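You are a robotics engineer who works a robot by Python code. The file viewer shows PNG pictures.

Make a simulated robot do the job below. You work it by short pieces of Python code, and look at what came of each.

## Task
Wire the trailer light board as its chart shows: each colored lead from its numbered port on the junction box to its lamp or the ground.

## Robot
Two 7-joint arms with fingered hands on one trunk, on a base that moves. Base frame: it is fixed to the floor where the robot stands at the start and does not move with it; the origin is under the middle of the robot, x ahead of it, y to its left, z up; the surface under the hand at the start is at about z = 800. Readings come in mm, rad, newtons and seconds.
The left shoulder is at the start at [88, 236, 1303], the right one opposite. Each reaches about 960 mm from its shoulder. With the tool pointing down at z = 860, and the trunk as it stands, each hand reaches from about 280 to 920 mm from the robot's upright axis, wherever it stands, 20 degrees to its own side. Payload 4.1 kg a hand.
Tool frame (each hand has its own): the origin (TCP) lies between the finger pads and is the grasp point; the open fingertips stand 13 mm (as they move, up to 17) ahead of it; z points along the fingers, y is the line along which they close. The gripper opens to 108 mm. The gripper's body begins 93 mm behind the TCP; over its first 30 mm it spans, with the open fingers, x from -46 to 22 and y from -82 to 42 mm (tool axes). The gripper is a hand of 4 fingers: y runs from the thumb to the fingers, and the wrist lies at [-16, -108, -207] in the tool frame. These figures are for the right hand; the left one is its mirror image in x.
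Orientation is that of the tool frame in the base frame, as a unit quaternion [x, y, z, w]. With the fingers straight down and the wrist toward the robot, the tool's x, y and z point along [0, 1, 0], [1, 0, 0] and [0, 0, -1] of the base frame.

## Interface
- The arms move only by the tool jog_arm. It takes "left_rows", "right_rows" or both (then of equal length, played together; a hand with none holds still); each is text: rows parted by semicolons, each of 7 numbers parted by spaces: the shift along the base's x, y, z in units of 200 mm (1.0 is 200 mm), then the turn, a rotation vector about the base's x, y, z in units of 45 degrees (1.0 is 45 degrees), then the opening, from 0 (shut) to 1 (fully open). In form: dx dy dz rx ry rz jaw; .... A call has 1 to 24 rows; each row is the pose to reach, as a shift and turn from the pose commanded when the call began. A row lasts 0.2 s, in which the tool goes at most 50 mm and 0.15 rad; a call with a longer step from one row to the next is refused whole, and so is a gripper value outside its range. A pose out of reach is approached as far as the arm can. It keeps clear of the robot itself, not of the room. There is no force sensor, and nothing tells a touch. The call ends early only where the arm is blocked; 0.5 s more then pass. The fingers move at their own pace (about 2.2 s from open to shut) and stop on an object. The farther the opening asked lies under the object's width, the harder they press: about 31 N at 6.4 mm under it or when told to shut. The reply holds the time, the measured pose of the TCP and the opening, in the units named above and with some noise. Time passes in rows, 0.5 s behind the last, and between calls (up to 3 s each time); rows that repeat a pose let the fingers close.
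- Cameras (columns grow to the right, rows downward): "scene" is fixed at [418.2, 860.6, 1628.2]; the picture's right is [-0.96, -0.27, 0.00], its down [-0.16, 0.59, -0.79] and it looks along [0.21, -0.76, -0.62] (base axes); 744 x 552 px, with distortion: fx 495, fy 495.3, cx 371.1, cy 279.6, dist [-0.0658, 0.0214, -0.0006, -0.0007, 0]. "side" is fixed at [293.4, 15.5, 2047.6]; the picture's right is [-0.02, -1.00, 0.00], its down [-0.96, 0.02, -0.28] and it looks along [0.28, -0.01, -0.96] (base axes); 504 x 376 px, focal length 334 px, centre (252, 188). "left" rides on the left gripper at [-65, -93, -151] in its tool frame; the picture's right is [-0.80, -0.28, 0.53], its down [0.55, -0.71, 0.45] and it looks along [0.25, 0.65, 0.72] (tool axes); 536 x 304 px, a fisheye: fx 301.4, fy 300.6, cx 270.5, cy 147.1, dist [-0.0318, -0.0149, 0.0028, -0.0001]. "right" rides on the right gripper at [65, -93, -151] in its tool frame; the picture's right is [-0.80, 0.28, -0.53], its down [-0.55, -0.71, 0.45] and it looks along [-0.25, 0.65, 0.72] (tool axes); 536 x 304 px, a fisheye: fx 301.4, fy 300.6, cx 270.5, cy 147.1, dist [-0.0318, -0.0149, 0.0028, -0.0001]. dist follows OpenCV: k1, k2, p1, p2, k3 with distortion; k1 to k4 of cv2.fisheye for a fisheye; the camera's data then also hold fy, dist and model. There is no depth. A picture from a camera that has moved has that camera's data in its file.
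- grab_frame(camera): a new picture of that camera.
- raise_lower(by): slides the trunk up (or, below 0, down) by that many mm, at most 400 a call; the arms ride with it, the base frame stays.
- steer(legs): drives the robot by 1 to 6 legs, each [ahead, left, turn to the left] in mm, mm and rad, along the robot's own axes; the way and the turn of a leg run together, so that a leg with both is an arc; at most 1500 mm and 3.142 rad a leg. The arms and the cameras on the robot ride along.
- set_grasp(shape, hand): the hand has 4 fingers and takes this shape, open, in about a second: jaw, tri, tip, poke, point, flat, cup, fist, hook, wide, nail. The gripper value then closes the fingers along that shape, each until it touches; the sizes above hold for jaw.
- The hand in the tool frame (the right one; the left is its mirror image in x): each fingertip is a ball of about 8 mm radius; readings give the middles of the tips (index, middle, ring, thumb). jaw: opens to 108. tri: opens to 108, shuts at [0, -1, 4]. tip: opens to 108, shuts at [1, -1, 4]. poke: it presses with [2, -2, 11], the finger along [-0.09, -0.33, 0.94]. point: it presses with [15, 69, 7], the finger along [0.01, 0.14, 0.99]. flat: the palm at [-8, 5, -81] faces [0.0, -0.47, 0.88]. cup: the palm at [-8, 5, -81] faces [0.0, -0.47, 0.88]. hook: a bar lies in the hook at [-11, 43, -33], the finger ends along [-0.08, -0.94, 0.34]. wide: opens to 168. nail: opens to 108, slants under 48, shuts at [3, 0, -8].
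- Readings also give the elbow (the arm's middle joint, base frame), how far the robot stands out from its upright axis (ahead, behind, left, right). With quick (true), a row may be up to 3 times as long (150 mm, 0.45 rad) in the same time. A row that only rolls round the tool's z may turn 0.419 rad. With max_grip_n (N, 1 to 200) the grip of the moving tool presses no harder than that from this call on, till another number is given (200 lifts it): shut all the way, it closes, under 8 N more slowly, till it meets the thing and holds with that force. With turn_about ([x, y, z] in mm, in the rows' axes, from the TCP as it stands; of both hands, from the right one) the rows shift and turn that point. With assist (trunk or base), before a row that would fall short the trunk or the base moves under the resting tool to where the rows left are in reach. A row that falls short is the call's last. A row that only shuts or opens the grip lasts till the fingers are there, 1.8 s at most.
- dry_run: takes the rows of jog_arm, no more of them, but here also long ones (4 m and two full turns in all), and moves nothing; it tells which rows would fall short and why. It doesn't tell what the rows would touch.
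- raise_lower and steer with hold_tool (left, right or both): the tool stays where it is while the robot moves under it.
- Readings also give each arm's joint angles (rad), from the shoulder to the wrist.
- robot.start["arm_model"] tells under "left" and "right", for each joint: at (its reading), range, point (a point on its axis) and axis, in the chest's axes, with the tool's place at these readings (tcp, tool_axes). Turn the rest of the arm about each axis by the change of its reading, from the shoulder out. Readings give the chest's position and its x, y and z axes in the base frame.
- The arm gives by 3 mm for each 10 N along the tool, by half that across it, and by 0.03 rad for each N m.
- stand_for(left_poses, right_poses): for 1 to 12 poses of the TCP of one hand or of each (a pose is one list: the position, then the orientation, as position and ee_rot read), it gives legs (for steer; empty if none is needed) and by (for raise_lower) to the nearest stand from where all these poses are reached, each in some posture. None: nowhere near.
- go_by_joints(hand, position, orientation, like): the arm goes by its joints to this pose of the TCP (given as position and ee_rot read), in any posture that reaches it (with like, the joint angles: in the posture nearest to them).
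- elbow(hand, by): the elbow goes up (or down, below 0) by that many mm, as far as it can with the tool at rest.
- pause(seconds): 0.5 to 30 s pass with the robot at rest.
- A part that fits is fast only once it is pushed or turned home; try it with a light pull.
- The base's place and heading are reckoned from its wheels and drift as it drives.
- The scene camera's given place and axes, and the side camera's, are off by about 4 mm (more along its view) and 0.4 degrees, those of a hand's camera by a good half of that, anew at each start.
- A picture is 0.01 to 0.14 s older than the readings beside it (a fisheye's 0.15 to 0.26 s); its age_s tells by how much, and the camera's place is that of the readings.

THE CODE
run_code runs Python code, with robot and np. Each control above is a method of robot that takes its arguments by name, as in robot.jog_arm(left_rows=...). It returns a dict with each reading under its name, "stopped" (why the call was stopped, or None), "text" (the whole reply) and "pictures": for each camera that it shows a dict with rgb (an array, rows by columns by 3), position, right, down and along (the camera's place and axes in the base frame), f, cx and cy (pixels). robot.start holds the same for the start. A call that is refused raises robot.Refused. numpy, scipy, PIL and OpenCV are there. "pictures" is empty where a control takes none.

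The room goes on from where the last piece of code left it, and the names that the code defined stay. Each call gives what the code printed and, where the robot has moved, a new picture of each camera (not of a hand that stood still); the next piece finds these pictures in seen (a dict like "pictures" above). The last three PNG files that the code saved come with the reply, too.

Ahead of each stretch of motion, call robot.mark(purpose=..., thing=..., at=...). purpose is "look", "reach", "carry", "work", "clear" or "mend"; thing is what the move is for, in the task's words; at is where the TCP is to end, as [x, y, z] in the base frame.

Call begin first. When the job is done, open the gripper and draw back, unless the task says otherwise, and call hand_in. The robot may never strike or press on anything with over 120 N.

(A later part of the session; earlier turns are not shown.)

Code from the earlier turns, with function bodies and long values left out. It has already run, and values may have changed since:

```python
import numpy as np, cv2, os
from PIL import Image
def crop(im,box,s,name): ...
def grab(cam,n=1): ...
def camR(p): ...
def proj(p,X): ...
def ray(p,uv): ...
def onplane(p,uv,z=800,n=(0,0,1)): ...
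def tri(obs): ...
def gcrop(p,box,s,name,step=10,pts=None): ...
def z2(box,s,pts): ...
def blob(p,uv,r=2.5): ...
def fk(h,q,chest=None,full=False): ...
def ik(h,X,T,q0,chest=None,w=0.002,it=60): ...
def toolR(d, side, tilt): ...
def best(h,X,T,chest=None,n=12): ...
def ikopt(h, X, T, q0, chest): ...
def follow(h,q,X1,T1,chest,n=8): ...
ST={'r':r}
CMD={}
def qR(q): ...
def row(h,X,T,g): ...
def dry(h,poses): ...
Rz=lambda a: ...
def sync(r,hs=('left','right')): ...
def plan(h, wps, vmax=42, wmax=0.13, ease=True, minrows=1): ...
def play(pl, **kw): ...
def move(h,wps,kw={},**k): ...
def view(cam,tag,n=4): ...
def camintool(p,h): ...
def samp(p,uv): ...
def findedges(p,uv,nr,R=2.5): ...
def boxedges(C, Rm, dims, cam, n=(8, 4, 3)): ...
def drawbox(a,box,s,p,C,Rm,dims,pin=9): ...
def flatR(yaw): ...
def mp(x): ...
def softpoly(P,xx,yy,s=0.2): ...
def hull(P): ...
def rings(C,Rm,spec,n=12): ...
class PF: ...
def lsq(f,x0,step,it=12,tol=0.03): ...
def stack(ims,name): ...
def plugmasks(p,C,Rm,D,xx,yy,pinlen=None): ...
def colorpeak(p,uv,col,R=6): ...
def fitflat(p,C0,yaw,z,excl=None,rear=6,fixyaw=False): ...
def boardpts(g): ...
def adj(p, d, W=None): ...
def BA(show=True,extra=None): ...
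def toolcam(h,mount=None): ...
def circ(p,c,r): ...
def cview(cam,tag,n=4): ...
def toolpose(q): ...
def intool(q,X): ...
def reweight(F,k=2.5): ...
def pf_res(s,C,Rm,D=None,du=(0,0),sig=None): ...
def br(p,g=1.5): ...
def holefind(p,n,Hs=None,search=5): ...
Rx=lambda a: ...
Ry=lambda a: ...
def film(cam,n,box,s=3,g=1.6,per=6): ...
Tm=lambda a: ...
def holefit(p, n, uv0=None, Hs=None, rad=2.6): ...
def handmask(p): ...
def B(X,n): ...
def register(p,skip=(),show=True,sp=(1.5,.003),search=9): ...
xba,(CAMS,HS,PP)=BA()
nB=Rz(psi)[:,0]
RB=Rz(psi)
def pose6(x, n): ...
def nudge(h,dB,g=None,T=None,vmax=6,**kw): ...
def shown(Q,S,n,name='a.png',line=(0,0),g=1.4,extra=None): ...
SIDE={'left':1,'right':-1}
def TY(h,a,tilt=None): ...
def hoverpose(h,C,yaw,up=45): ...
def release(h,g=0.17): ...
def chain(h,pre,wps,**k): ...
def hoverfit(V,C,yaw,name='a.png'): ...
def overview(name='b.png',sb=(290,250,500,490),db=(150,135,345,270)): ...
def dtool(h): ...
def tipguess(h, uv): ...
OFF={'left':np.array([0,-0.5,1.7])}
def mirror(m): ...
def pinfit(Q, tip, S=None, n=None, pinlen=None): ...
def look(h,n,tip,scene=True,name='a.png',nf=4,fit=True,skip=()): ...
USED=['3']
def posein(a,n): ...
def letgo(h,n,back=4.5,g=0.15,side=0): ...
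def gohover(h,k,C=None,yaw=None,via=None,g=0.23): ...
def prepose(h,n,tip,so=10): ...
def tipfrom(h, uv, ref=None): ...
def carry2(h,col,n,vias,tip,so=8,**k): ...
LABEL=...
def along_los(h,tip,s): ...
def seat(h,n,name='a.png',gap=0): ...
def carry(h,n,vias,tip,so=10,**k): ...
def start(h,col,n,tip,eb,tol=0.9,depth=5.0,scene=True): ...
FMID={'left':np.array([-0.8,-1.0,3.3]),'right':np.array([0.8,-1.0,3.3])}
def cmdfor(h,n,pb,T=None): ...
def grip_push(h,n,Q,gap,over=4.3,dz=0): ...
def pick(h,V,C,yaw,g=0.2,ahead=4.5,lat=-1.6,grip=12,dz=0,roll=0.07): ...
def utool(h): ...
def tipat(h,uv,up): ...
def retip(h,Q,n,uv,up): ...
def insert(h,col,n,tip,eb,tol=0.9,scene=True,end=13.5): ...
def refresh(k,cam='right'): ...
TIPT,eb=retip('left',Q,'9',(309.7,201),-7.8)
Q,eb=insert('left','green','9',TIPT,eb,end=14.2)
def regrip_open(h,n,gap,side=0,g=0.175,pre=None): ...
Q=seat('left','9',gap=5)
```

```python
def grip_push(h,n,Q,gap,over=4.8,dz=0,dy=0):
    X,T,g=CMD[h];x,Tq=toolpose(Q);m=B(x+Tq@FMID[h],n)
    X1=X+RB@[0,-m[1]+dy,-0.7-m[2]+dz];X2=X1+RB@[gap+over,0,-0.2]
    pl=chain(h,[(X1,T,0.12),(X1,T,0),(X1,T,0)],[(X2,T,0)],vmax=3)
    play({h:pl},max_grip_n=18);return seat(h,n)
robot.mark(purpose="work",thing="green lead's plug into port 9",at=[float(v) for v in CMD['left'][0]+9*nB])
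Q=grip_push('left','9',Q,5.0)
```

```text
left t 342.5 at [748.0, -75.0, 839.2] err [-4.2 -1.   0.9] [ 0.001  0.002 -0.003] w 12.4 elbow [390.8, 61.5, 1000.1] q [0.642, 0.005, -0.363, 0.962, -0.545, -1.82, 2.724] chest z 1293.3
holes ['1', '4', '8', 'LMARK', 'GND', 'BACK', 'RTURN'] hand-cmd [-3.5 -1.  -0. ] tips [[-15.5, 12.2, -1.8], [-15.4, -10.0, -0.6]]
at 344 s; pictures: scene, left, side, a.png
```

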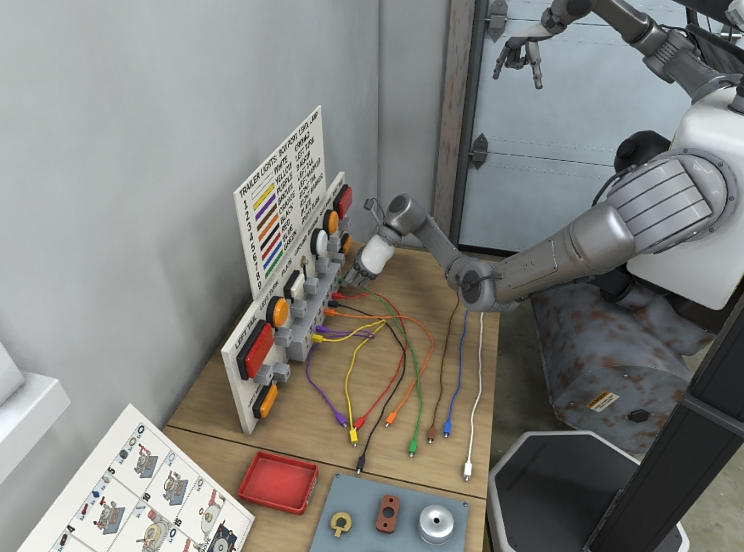

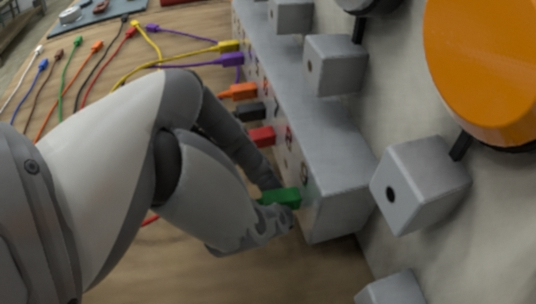

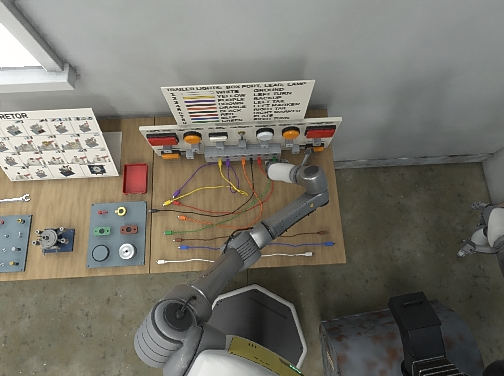

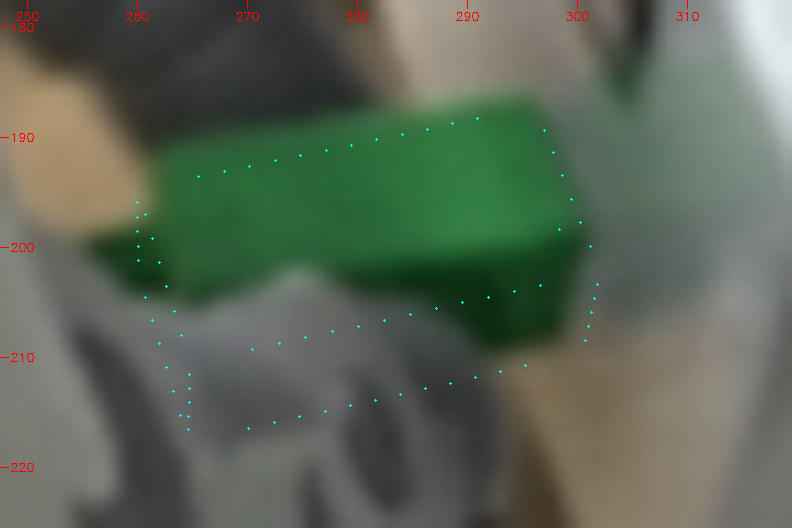

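```python
def letgo(h,n,back=4.5,g=0.15,side=0,press=None):
    X,T,_=CMD[h];pre=[]
    if press is not None: X=X+RB@np.array(press,float);pre=[(X,T,0),(X,T,0)];back+=press[0]
    X1=X+RB@[-back,0,0.8];X2=X1+RB@[1,side,0.5]
    pre+=[(X1,T,0),(X1,T,0),(X2,T,g),(X2,T,g)]
    pl=chain(h,pre,[(X2+RB@[-3,0,16],None,g),(X2+RB@[-28,-14*SIDE[h],45],None,0.25)],vmax=20)
    r=play({h:pl});USED.append(n)
    V=cview(h,'after'+n,3);Q=register(V,skip=USED,show=False)
    c=proj(Q,HS[n]-12*nB)[0].round().astype(int);bx=(c[0]-50,c[1]-45,c[0]+50,c[1]+45);a=gcrop(br(Q,1.4),bx,7,None)
    for m in USED: drawbox(a,(max(bx[0],0),max(bx[1],0)),7,Q,HS[m]-12*nB,RB,(24,12,9),0)
    Image.fromarray(a).save('c.png');print(list(Q['obs']));return Q
robot.mark(purpose="clear",thing="green lead's plug in port 9",at=[720,-90,885])
Qa=letgo('left','9',back=5.5,g=0.19,press=[0.8,-1.5,0])
k=('brown','R')
VH,Cg,yg=gohover('left',k,refresh(k))
```

```text
left t 346.6 at [718.0, -88.6, 883.1] err [-2.1  1.9 -1.5] [-0.003 -0.005 -0.004] w 26.5 elbow [377.9, 52.8, 992.8] q [0.618, -0.028, -0.367, 1.133, -0.609, -1.96, 2.648] chest z 1292.4
['1', '4', '8', 'PLATE', 'GND', 'BACK', 'RTURN', 'RMARK']
refresh [ 473.4 -246.8  806.2] -1.55 1.8 [ 472.8 -245.5  806.2]
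left t 352.0 at [450.1, -223.0, 853.0] err [-0.8  2.1  1.5] [0.004 0.001 0.009] w 25.3 elbow [316.8, 232.7, 929.7] q [0.225, 0.29, -1.049, 1.944, -0.405, -1.346, 1.927] chest z 1293.1
plug [ 472.8 -246.3  806.2] yaw -1.517 rms 1.35 hand-cmd [1.2 0.3 1.1]
at 353 s; pictures: scene, left, side, c.png, a.png
```

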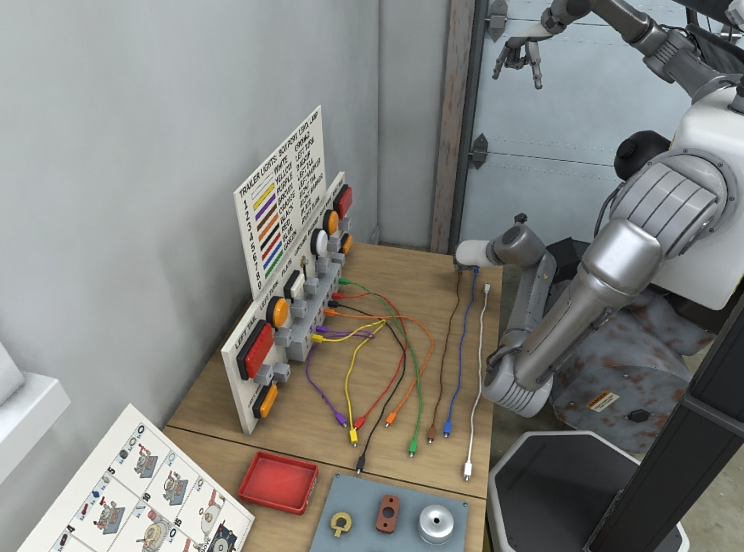

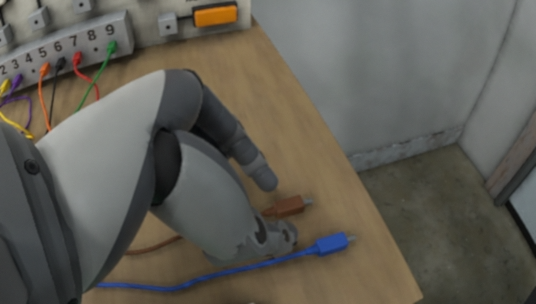

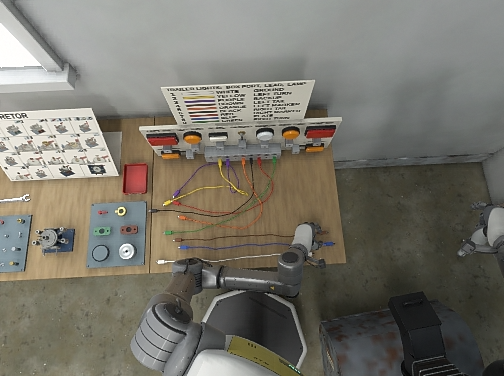

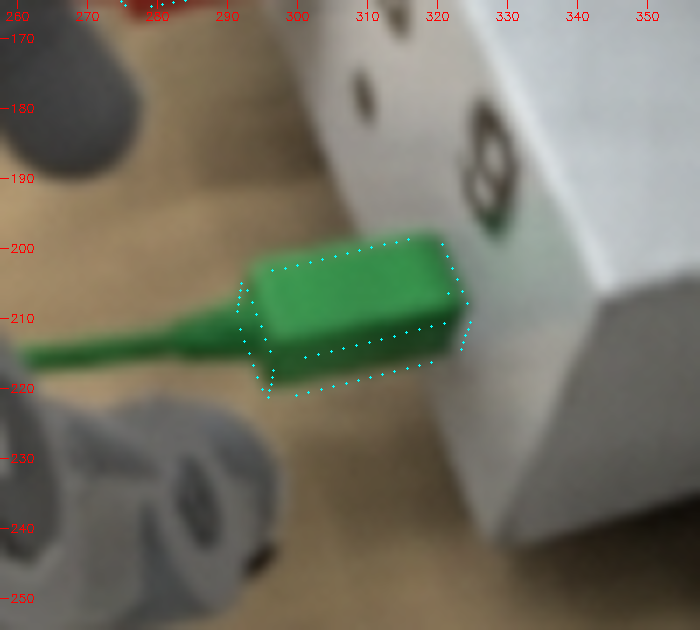

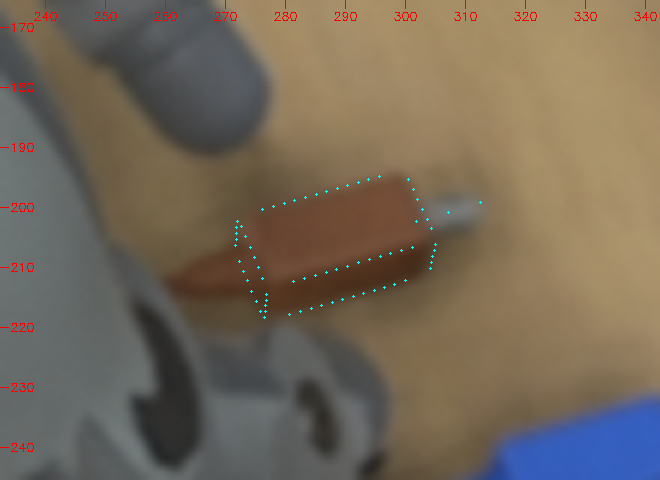

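```python
VG=pick('left',VH,Cg,yg,ahead=5,dz=-0.3)
```

```text
left t 358.3 at [473.3, -239.6, 812.4] err [-0.7  1.7  2. ] [ 0.001 -0.002  0.004] w 8.1 elbow [322.1, 214.9, 934.5] q [0.25, 0.253, -1.012, 1.789, -0.353, -1.265, 1.997] chest z 1292.9
[[-2.0, 10.9, 3.5], [9.0, -4.5, -58.8], [27.3, -6.6, -67.4], [-0.1, -12.1, 3.6]] hand z 812.7
at 359 s; pictures: scene, left, side, a.png
```

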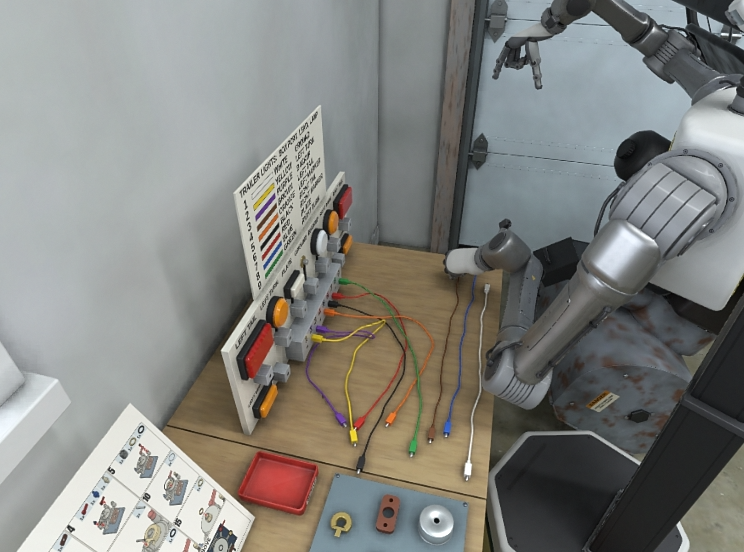

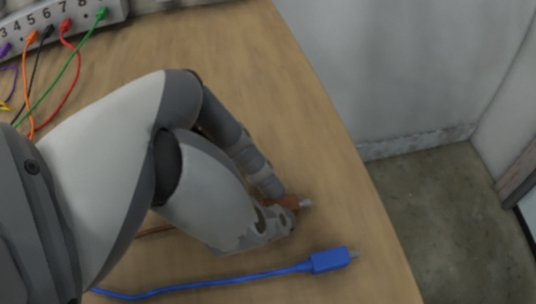

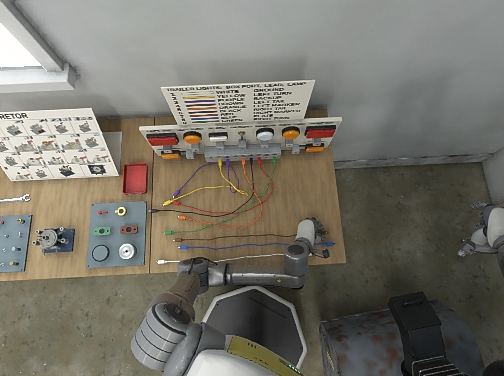

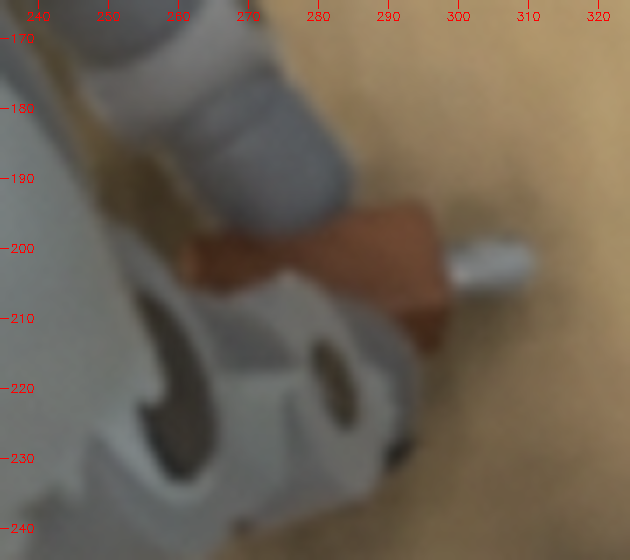

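```python
TIPT=tipat('left',(310.5,201.3),-7.7)
Q,_,eb=carry2('left','brown','4',[((470,-205,895),-1.2),((515,-85,945),-0.6),((620,45,920),-0.05),((685,72,875),0.05)],TIPT,so=6)
```

```text
22 every row is in reach
left t 364.6 at [728.0, 75.9, 844.8] err [-0.7  0.6  1.4] [ 0.004 -0.003  0.   ] w 6.7 elbow [332.9, 154.8, 940.4] q [0.326, 0.087, -0.178, 1.422, -0.721, -1.792, 2.436] chest z 1294.0
holes ['1', '4', 'LMARK', 'LTURN', 'PLATE', 'GND'] d [-1.4 -1.6  1.1] hand-cmd [-0.8 -0.2  1.7] [ 4. -3. -1.] rigid tip [-6.99  0.58 -0.47]
at 367 s; pictures: scene, left, side, a.png
```

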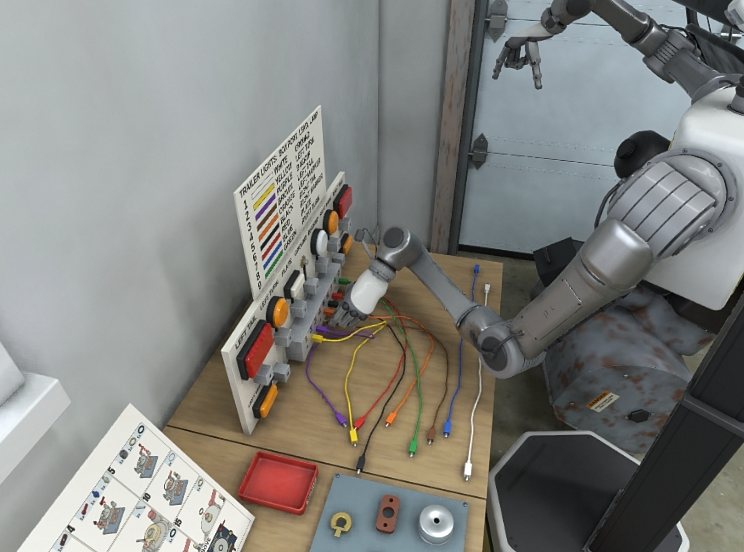

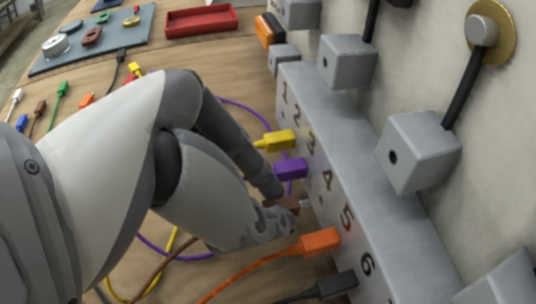

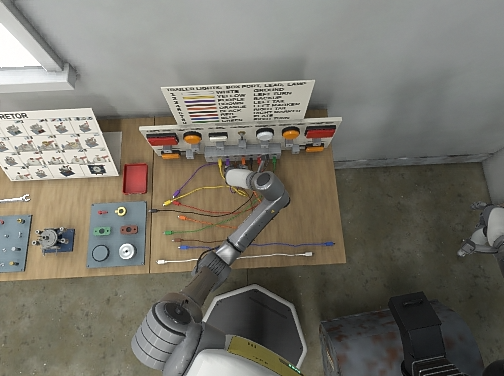

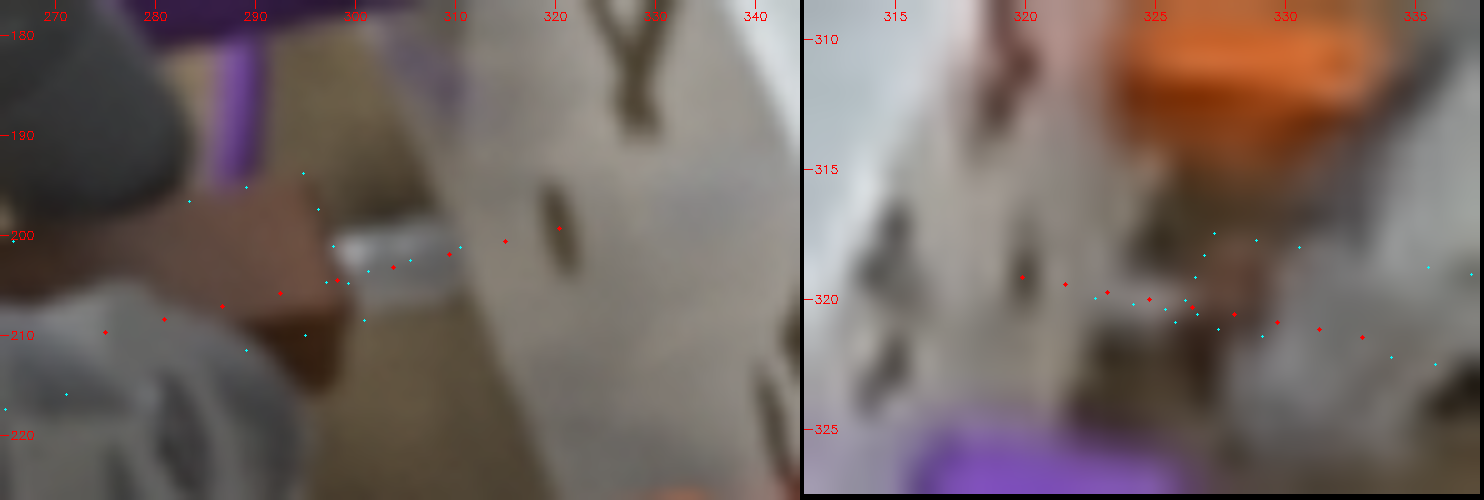

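```python
def insert(h,col,n,tip,eb,tol=0.8,scene=True,end=14,dyaw=0,go=True):
    robot.mark(purpose="work",thing=f"{col} lead's plug into {LABEL[n]}",at=[float(v) for v in CMD[h][0]+(9.6-eb[0])*nB])
    aim=np.array([0,0,-0.2])
    for it in range(4):
        e=eb-aim
        if np.hypot(e[1],e[2])<=tol and eb[0]>-3 and not(dyaw and it==0): break
        fw=max(-1.5-eb[0],0);X,T,_=CMD[h];T2=Rz(dyaw)@T if it==0 else T
        X2=X+RB@[fw,-0.85*e[1],-0.85*e[2]]+T@tip-T2@tip
        move(h,[(X2,T2,0)],vmax=3);Q,_,eb=look(h,n,tip,fit=False,name='b.png',scene=scene)
    e=eb-aim
    if np.hypot(e[1],e[2])>tol+0.3 or not go: print('not pushed');return None,eb
    X,T,_=CMD[h];P=lambda d,y,z:X+RB@[d-eb[0],y*SIDE[h]-0.7*e[1],z-0.7*e[2]]
    move(h,[(P(3.5,-0.3,-0.5),T,0),(P(8,-0.9,-1.9),T,0),(P(end,-1.2,-2.8),T,0)],vmax=2.8)
    print(ST['r'][h+'_fingertips'])
    return seat(h,n),eb
TIPT,eb=retip('left',Q,'4',(310.7,202),-7.7)
Q,eb=insert('left','brown','4',TIPT,eb,dyaw=0.045)
```

```text
tip [-18.   -2.2  22. ] [-7.05  0.01 -0.47]
left t 368.3 at [734.6, 74.2, 845.8] err [ 0.3 -0.   2.2] [-0.001 -0.004 -0.001] w 6.0 elbow [339.5, 147.4, 944.8] q [0.36, 0.093, -0.175, 1.382, -0.705, -1.817, 2.477] chest z 1293.6
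holes ['1', 'LTURN', 'PLATE', 'GND'] d [ 0.2 -0.5  0.3] hand-cmd [-0.1  0.1  1.8] [-0. -3. -2.] rigid tip [-0.81  0.29 -0.06]
left t 372.8 at [745.2, 74.3, 842.7] err [-3.9  1.   2. ] [ 0.004 -0.001  0.003] w 8.4 elbow [353.5, 144.4, 951.0] q [0.391, 0.098, -0.162, 1.325, -0.693, -1.796, 2.489] chest z 1292.1
[[-2.5, 11.1, 5.2], [8.7, -3.1, -63.2], [27.1, -4.3, -70.0], [-1.0, -11.1, 3.6]]
holes ['1', 'LTURN', 'PLATE', 'GND'] hand-cmd [-2.8 -0.1  3.1] tips [[-11.9, 10.4, 3.2], [-12.4, -11.9, 3.6]]
at 374 s; pictures: scene, left, side, b.png, a.png
```

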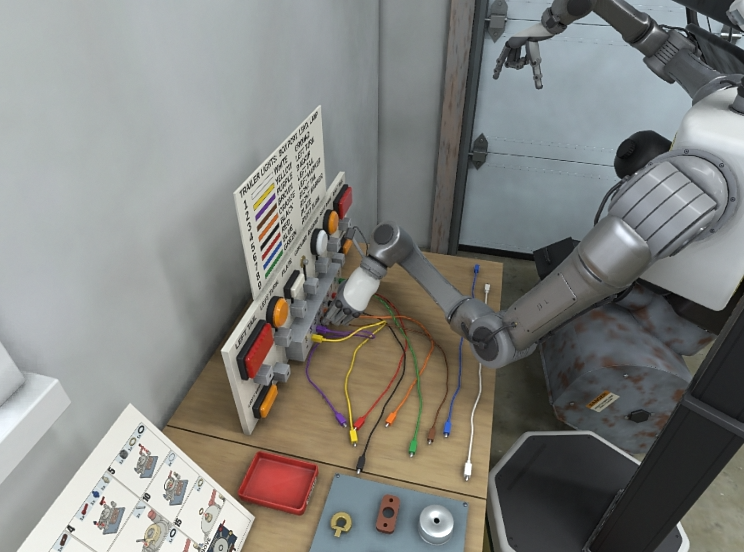

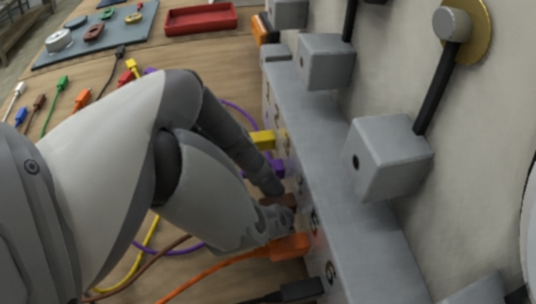

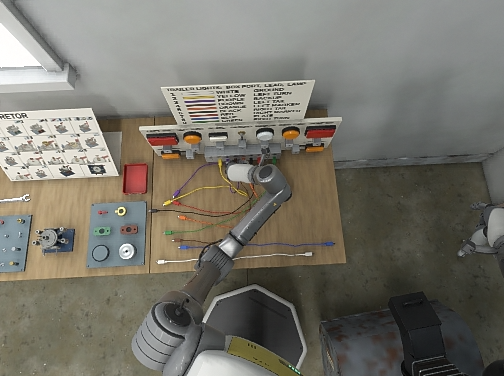

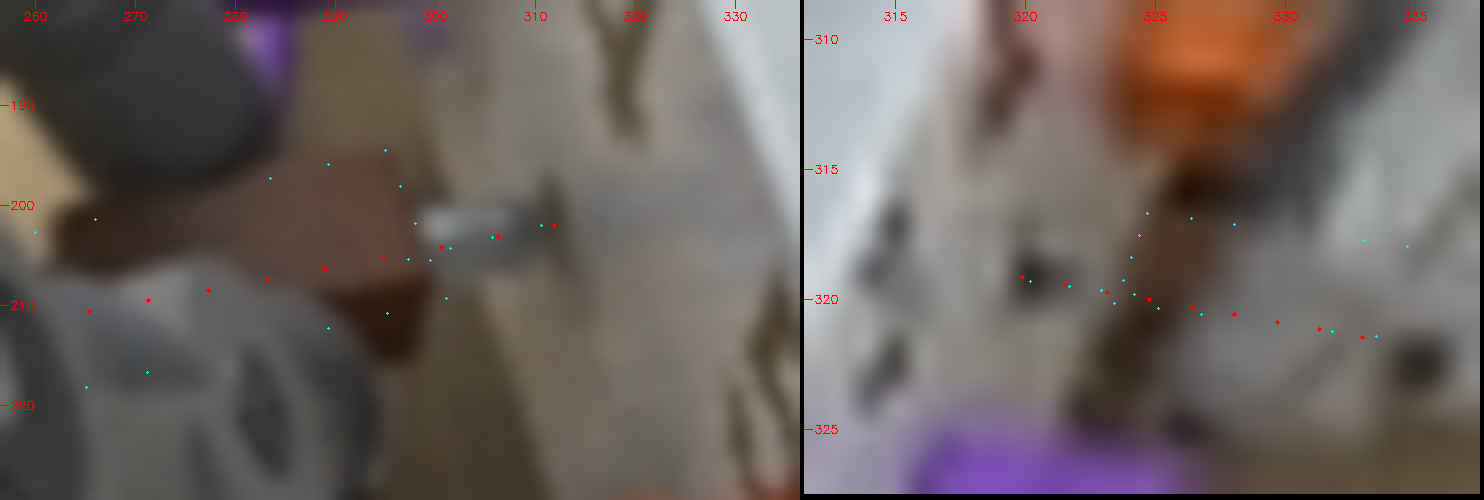

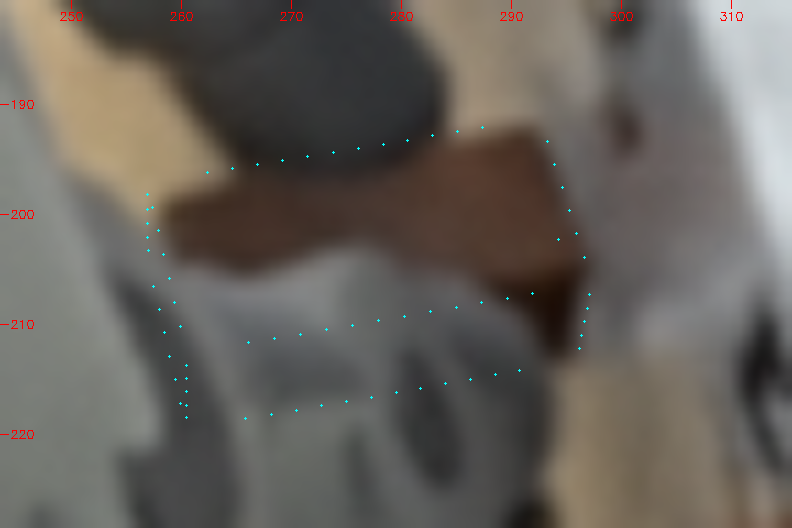

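```python
robot.mark(purpose="clear",thing="brown lead's plug in port 4",at=[720,60,888])
Qa=letgo('left','4',back=4.5,g=0.15,side=1.0,press=[0.8,0.7,0])
k=('blue','R')
VH,Cg,yg=gohover('left',k,refresh(k))
```

```text
left t 376.8 at [716.1, 59.8, 889.4] err [-1.9 -0.3  2.4] [ 0.001 -0.003  0.   ] w 27.2 elbow [343.7, 134.6, 948.0] q [0.375, 0.059, -0.178, 1.489, -0.757, -1.918, 2.396] chest z 1292.9
['1', 'LTAIL', 'LTURN', 'PLATE', 'GND']
refresh [ 432.9 -269.1  806.2] -1.57 1.9 [ 430.9 -267.2  806.2]
left t 382.2 at [410.4, -244.8, 855.3] err [-0.4  2.2  3.8] [ 0.006 -0.002  0.001] w 23.0 elbow [295.0, 213.5, 921.7] q [0.201, 0.209, -1.093, 1.927, -0.469, -1.375, 1.908] chest z 1293.5
plug [ 431.5 -269.2  806.2] yaw -1.57 rms 1.92 hand-cmd [1.9 0.4 3.1]
at 383 s; pictures: scene, left, side, c.png, a.png
```

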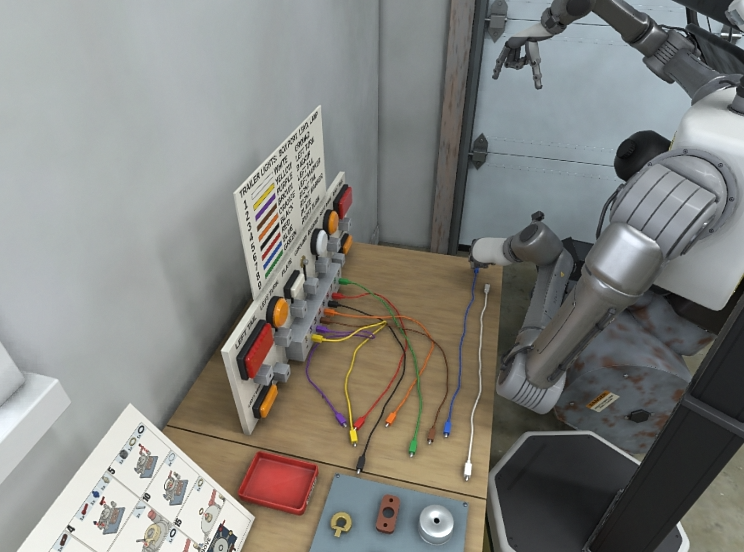

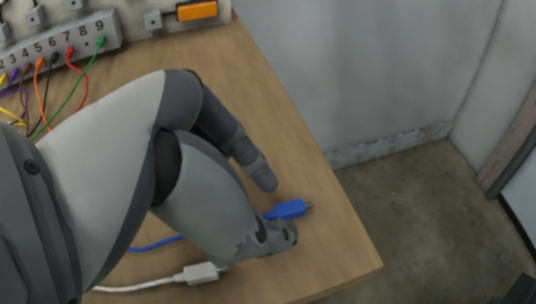

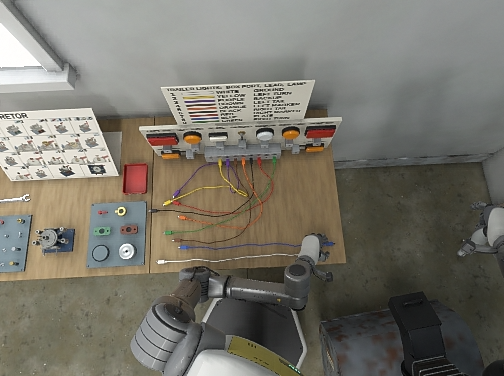

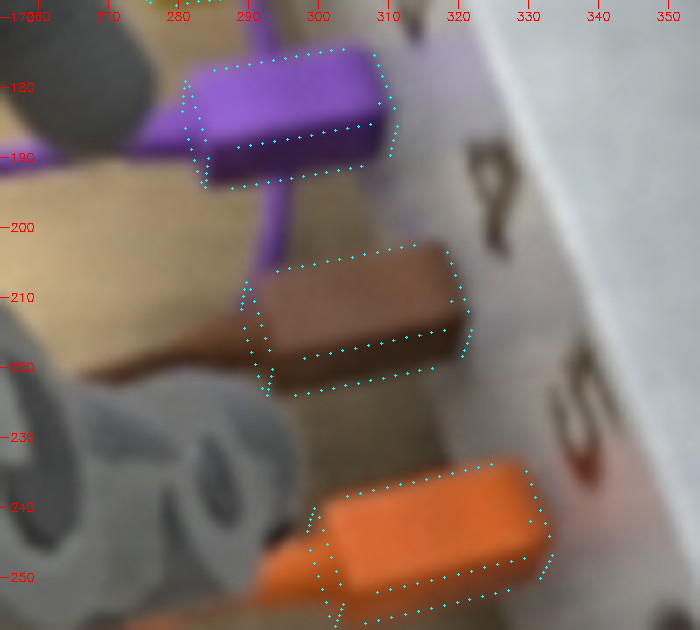

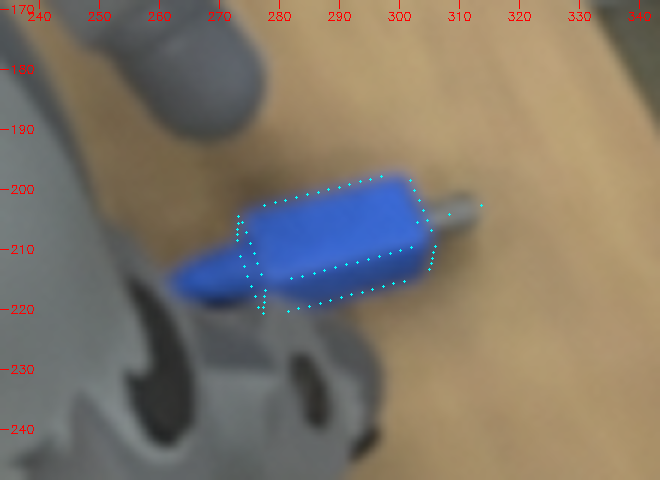

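```python
VG=pick('left',VH,Cg,yg,ahead=5,dz=-0.8)
```

```text
left t 388.4 at [432.4, -264.8, 813.3] err [-0.1 -0.4  3.4] [-0.    -0.005  0.003] w 7.5 elbow [291.8, 194.1, 921.2] q [0.223, 0.178, -1.045, 1.77, -0.405, -1.267, 1.96] chest z 1293.3
[[-1.2, 10.7, 4.2], [7.9, -4.5, -58.6], [27.1, -6.9, -66.6], [0.5, -11.6, 2.8]] hand z 814.1
at 389 s; pictures: scene, left, side, a.png
```

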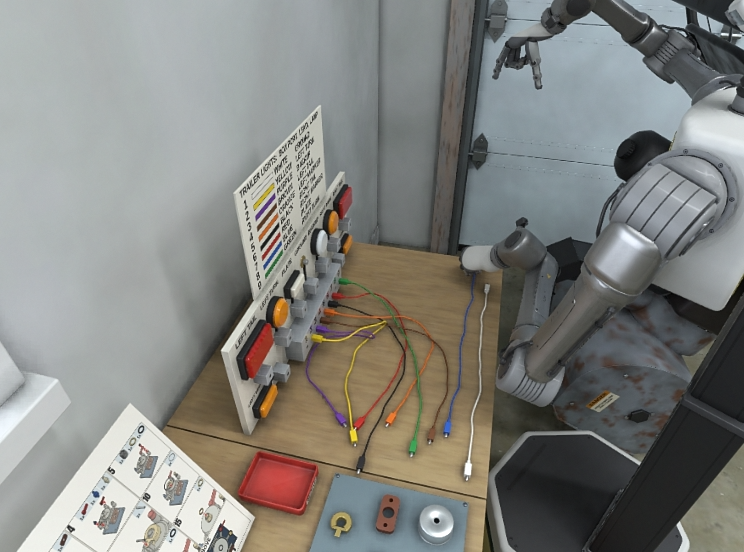

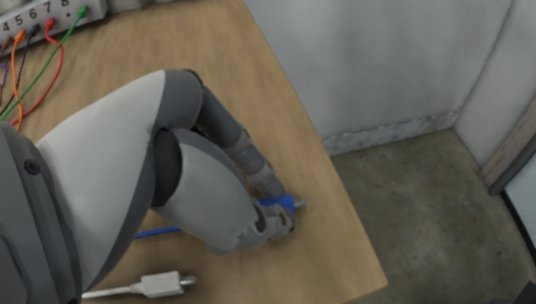

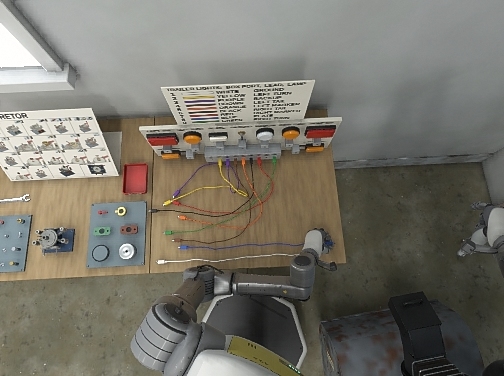

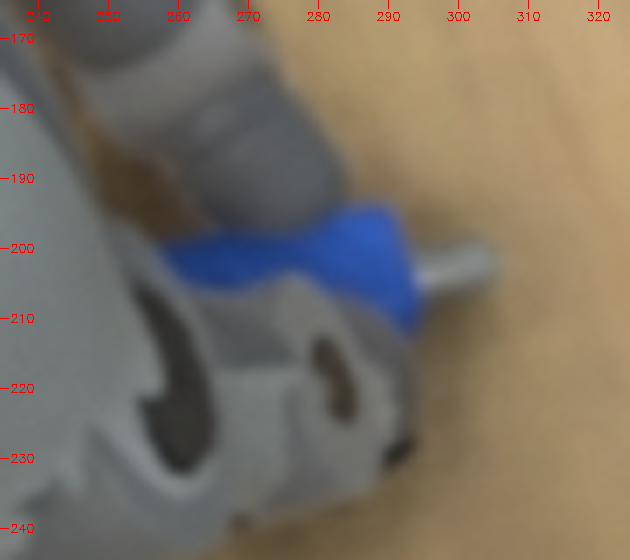

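```python
TIPT=tipat('left',(305.7,201.7),-8.0);YC_={'left':0.04,'right':-0.04};OFF['left']=np.array([0.2,-0.5,1.8])
Q,_,eb=carry2('left','blue','8',[((440,-225,900),-1.3),((520,-150,955),-0.8),((630,-70,930),-0.2),((695,-47,878),0.06)],TIPT,so=6)
```

```text
21 every row is in reach
left t 394.5 at [734.6, -45.4, 845.0] err [-0.8  0.6  0.9] [-0.001 -0.001  0.   ] w 5.5 elbow [371.2, 74.6, 983.3] q [0.552, -0.002, -0.3, 1.107, -0.642, -1.85, 2.649] chest z 1294.0
holes ['1', '8', 'GND', 'BACK', 'RTURN'] d [-1.2 -2.3  0.6] hand-cmd [-1.3 -0.5 -0.1] [-4. -1. -1.] rigid tip [-7.5  -0.09 -1.9 ]
at 397 s; pictures: scene, left, side, a.png
```

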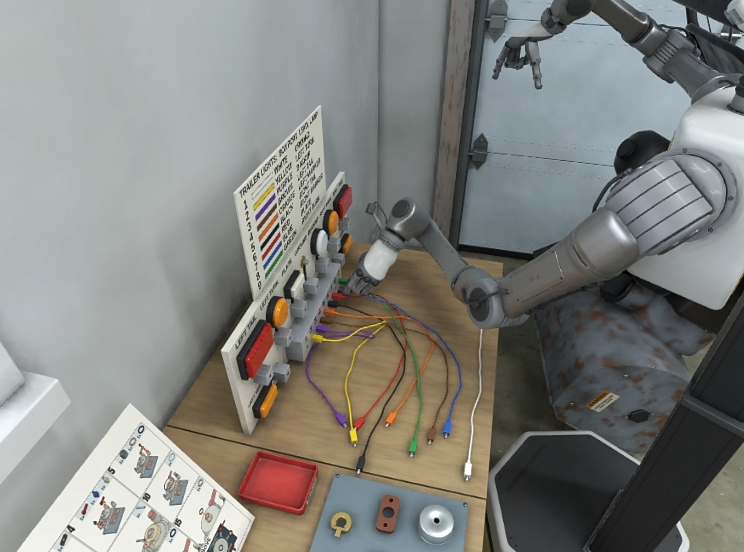

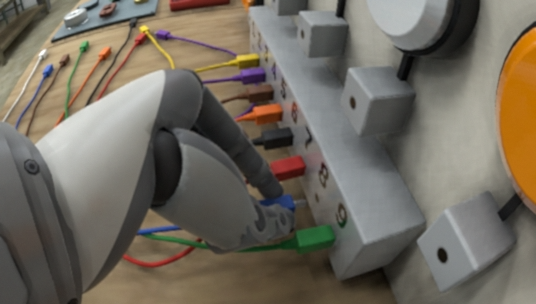

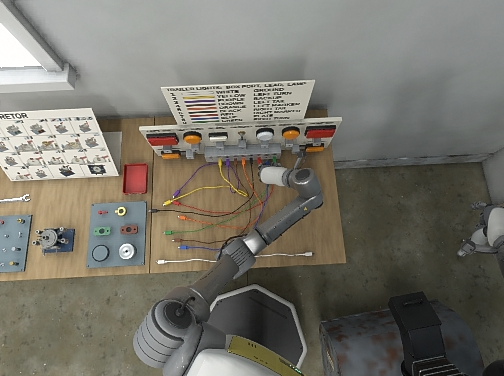

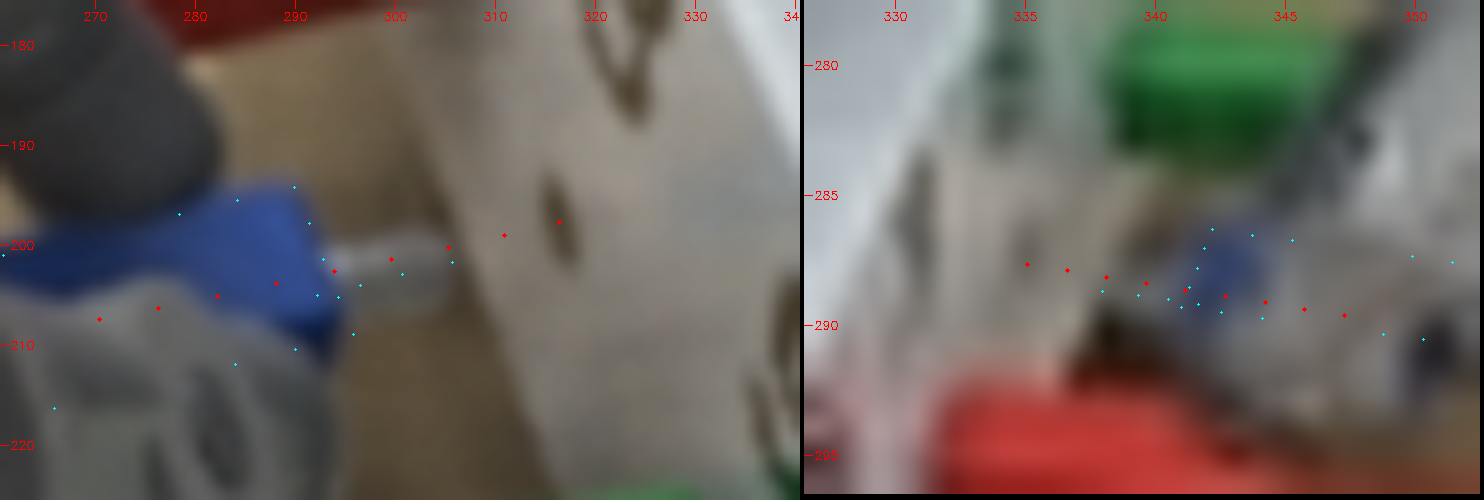

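```python
TIPT,eb=retip('left',Q,'8',(305.8,202),-7.8)
Q,eb=insert('left','blue','8',TIPT,eb,dyaw=0.02,end=13.5)
```

```text
tip [-15.3  -1.2  20.3] [-7.57 -0.45 -1.7 ]
left t 398.4 at [740.5, -44.5, 845.6] err [-0.9  1.4  0.2] [ 0.     0.001 -0.003] w 6.2 elbow [378.6, 73.4, 986.5] q [0.576, 0.0, -0.288, 1.07, -0.635, -1.847, 2.663] chest z 1294.0
holes ['1', 'GND', 'BACK', 'RTURN'] d [-1.1 -1.3  0.9] hand-cmd [-0.1  0.2 -0.1] [-3. -1. -4.] rigid tip [-0.29  0.62 -0.44]
left t 402.8 at [749.3, -47.3, 845.8] err [-6.  -0.1  3.1] [0.001 0.005 0.002] w 8.5 elbow [383.5, 67.2, 994.6] q [0.607, 0.003, -0.279, 1.016, -0.621, -1.827, 2.672] chest z 1294.9
[[-1.4, 10.9, 4.6], [9.6, -3.0, -63.4], [26.4, -4.6, -70.4], [-1.7, -11.2, 3.2]]
holes ['GND', 'BACK', 'RTURN'] hand-cmd [-4.7  0.1  2.3] tips [[-12.2, 9.8, 4.2], [-11.4, -12.3, 5.5]]
at 404 s; pictures: scene, left, side, b.png, a.png
```

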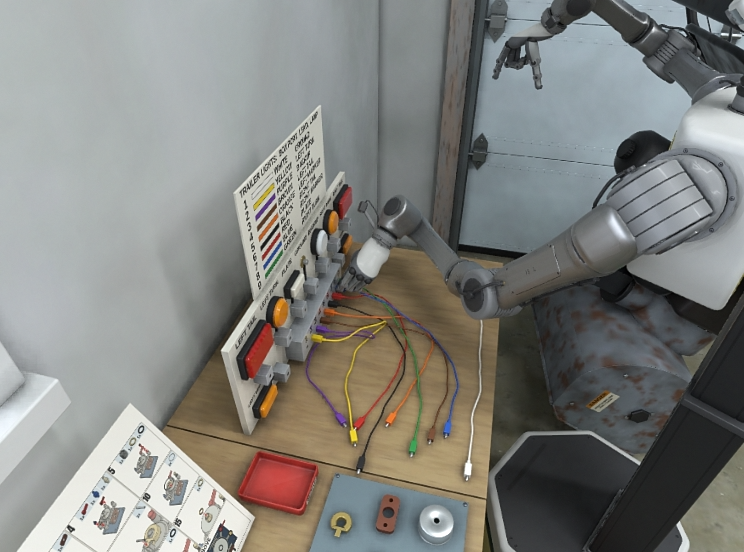

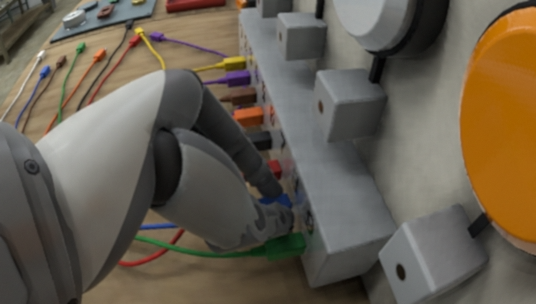

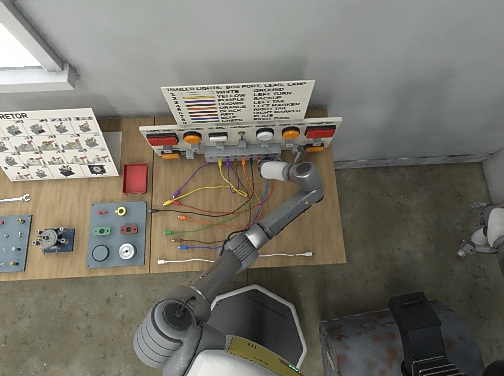

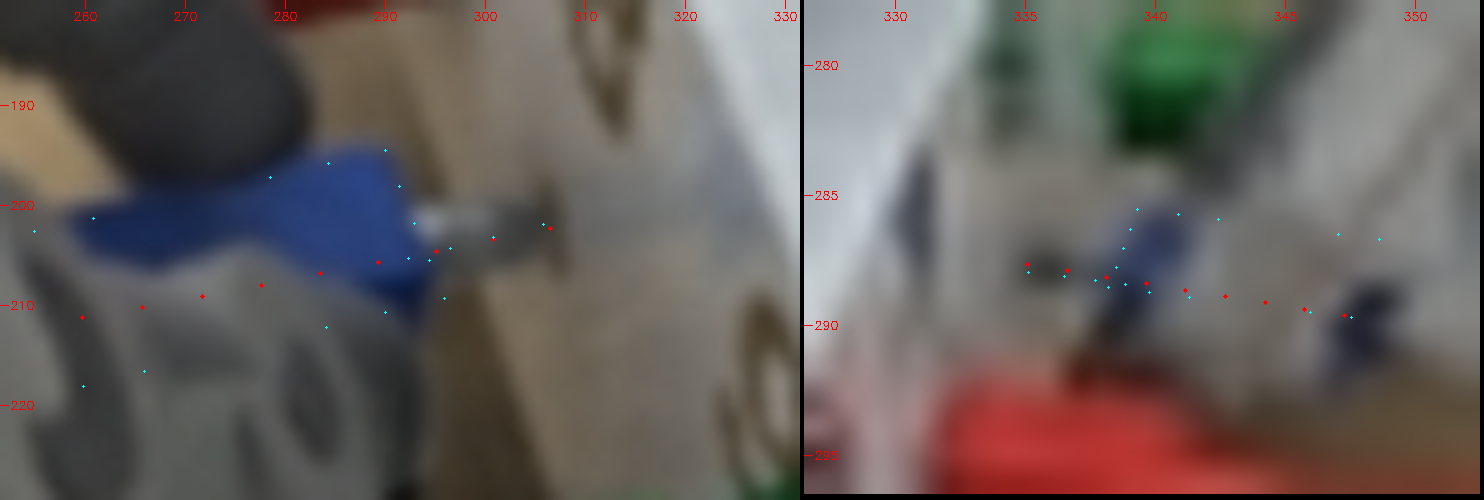

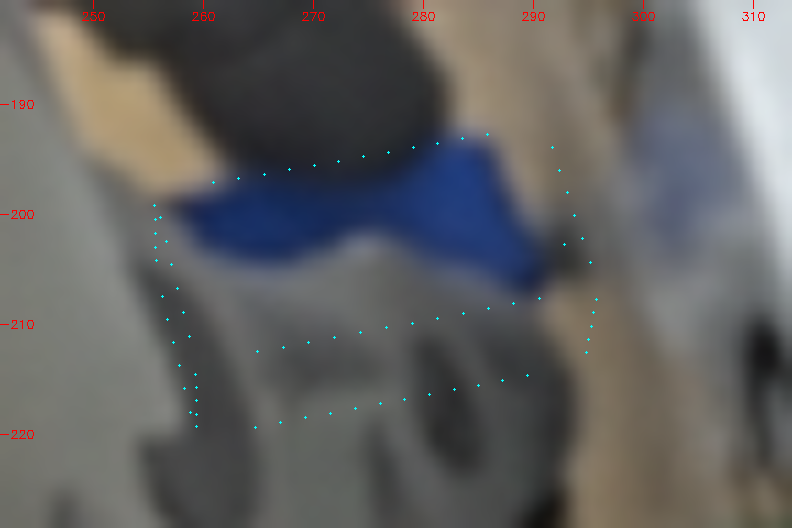

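```python
bx=(235,150,330,275);a=gcrop(br(Q,1.8),bx,9,None)
for m in ('7','9'): drawbox(a,bx,9,Q,HS[m]-12*nB,RB,(24,12,9),0)
Image.fromarray(a).save('a.png')
```

```text
at 404 s; pictures: a.png
```

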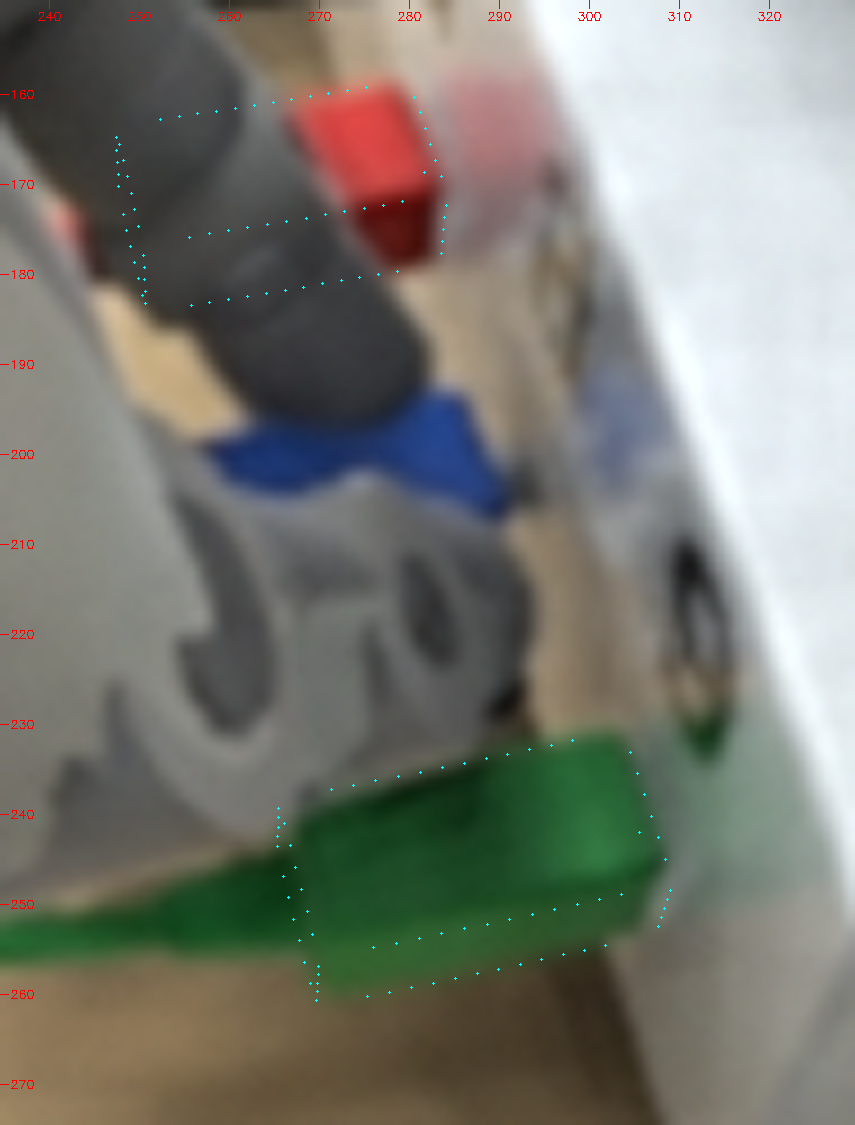

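```python
r=nudge('left',[0.3,1.8,-1.6],vmax=1.5)
Q=seat('left','8')
```

```text
left t 407.0 at [753.2, -45.9, 843.6] err [-2.3 -0.6  2.5] [ 0.001  0.001 -0.   ] w 7.9 elbow [385.1, 65.4, 993.5] q [0.607, 0.005, -0.279, 1.012, -0.621, -1.822, 2.674] chest z 1292.4
holes ['1', 'GND', 'BACK', 'RTURN'] hand-cmd [-3.1 -0.9  2.8] tips [[-10.3, 10.6, 3.2], [-9.5, -11.5, 4.4]]
at 408 s; pictures: scene, side, a.png
```

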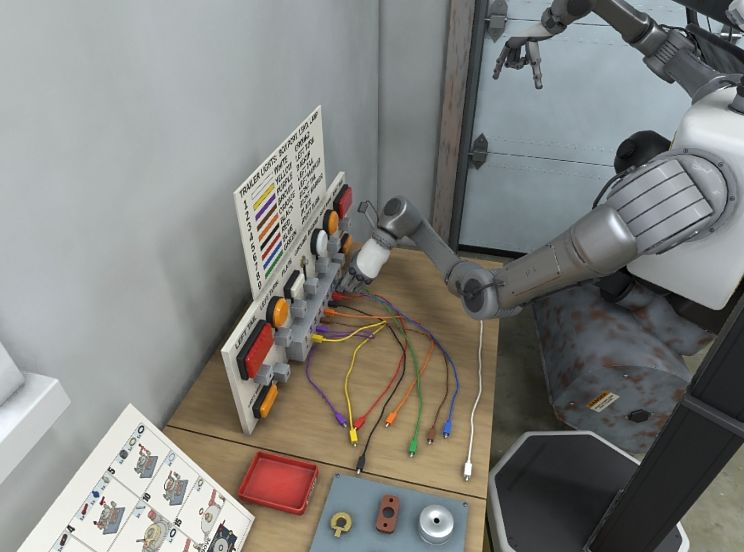

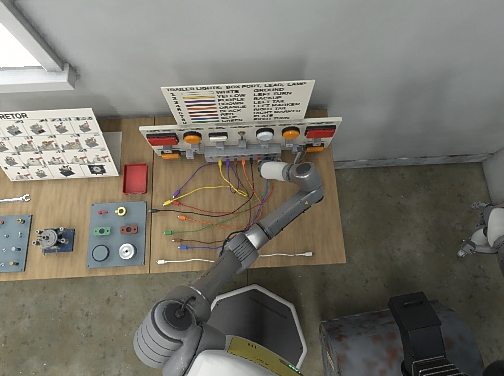

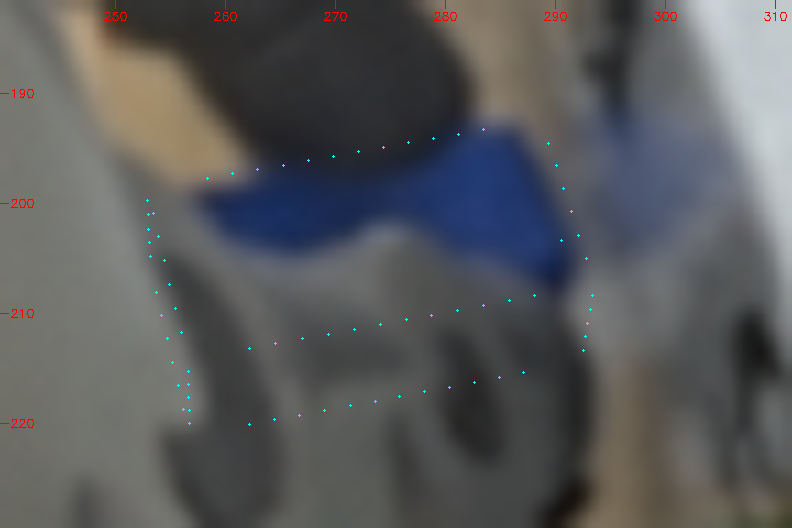

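```python
r=nudge('left',[1.6,0.3,-0.5],vmax=2)
Q=seat('left','8')
```

```text
left t 410.9 at [753.6, -45.7, 844.7] err [-3.5 -0.7  4.1] [ 0.001  0.001 -0.   ] w 8.5 elbow [390.1, 69.3, 992.8] q [0.607, 0.005, -0.278, 1.011, -0.62, -1.819, 2.676] chest z 1292.4
holes ['GND', 'BACK', 'RTURN'] hand-cmd [-4.  -1.3  3. ] tips [[-9.6, 10.5, 2.8], [-8.8, -11.6, 4.1]]
at 412 s; pictures: scene, side, a.png
```

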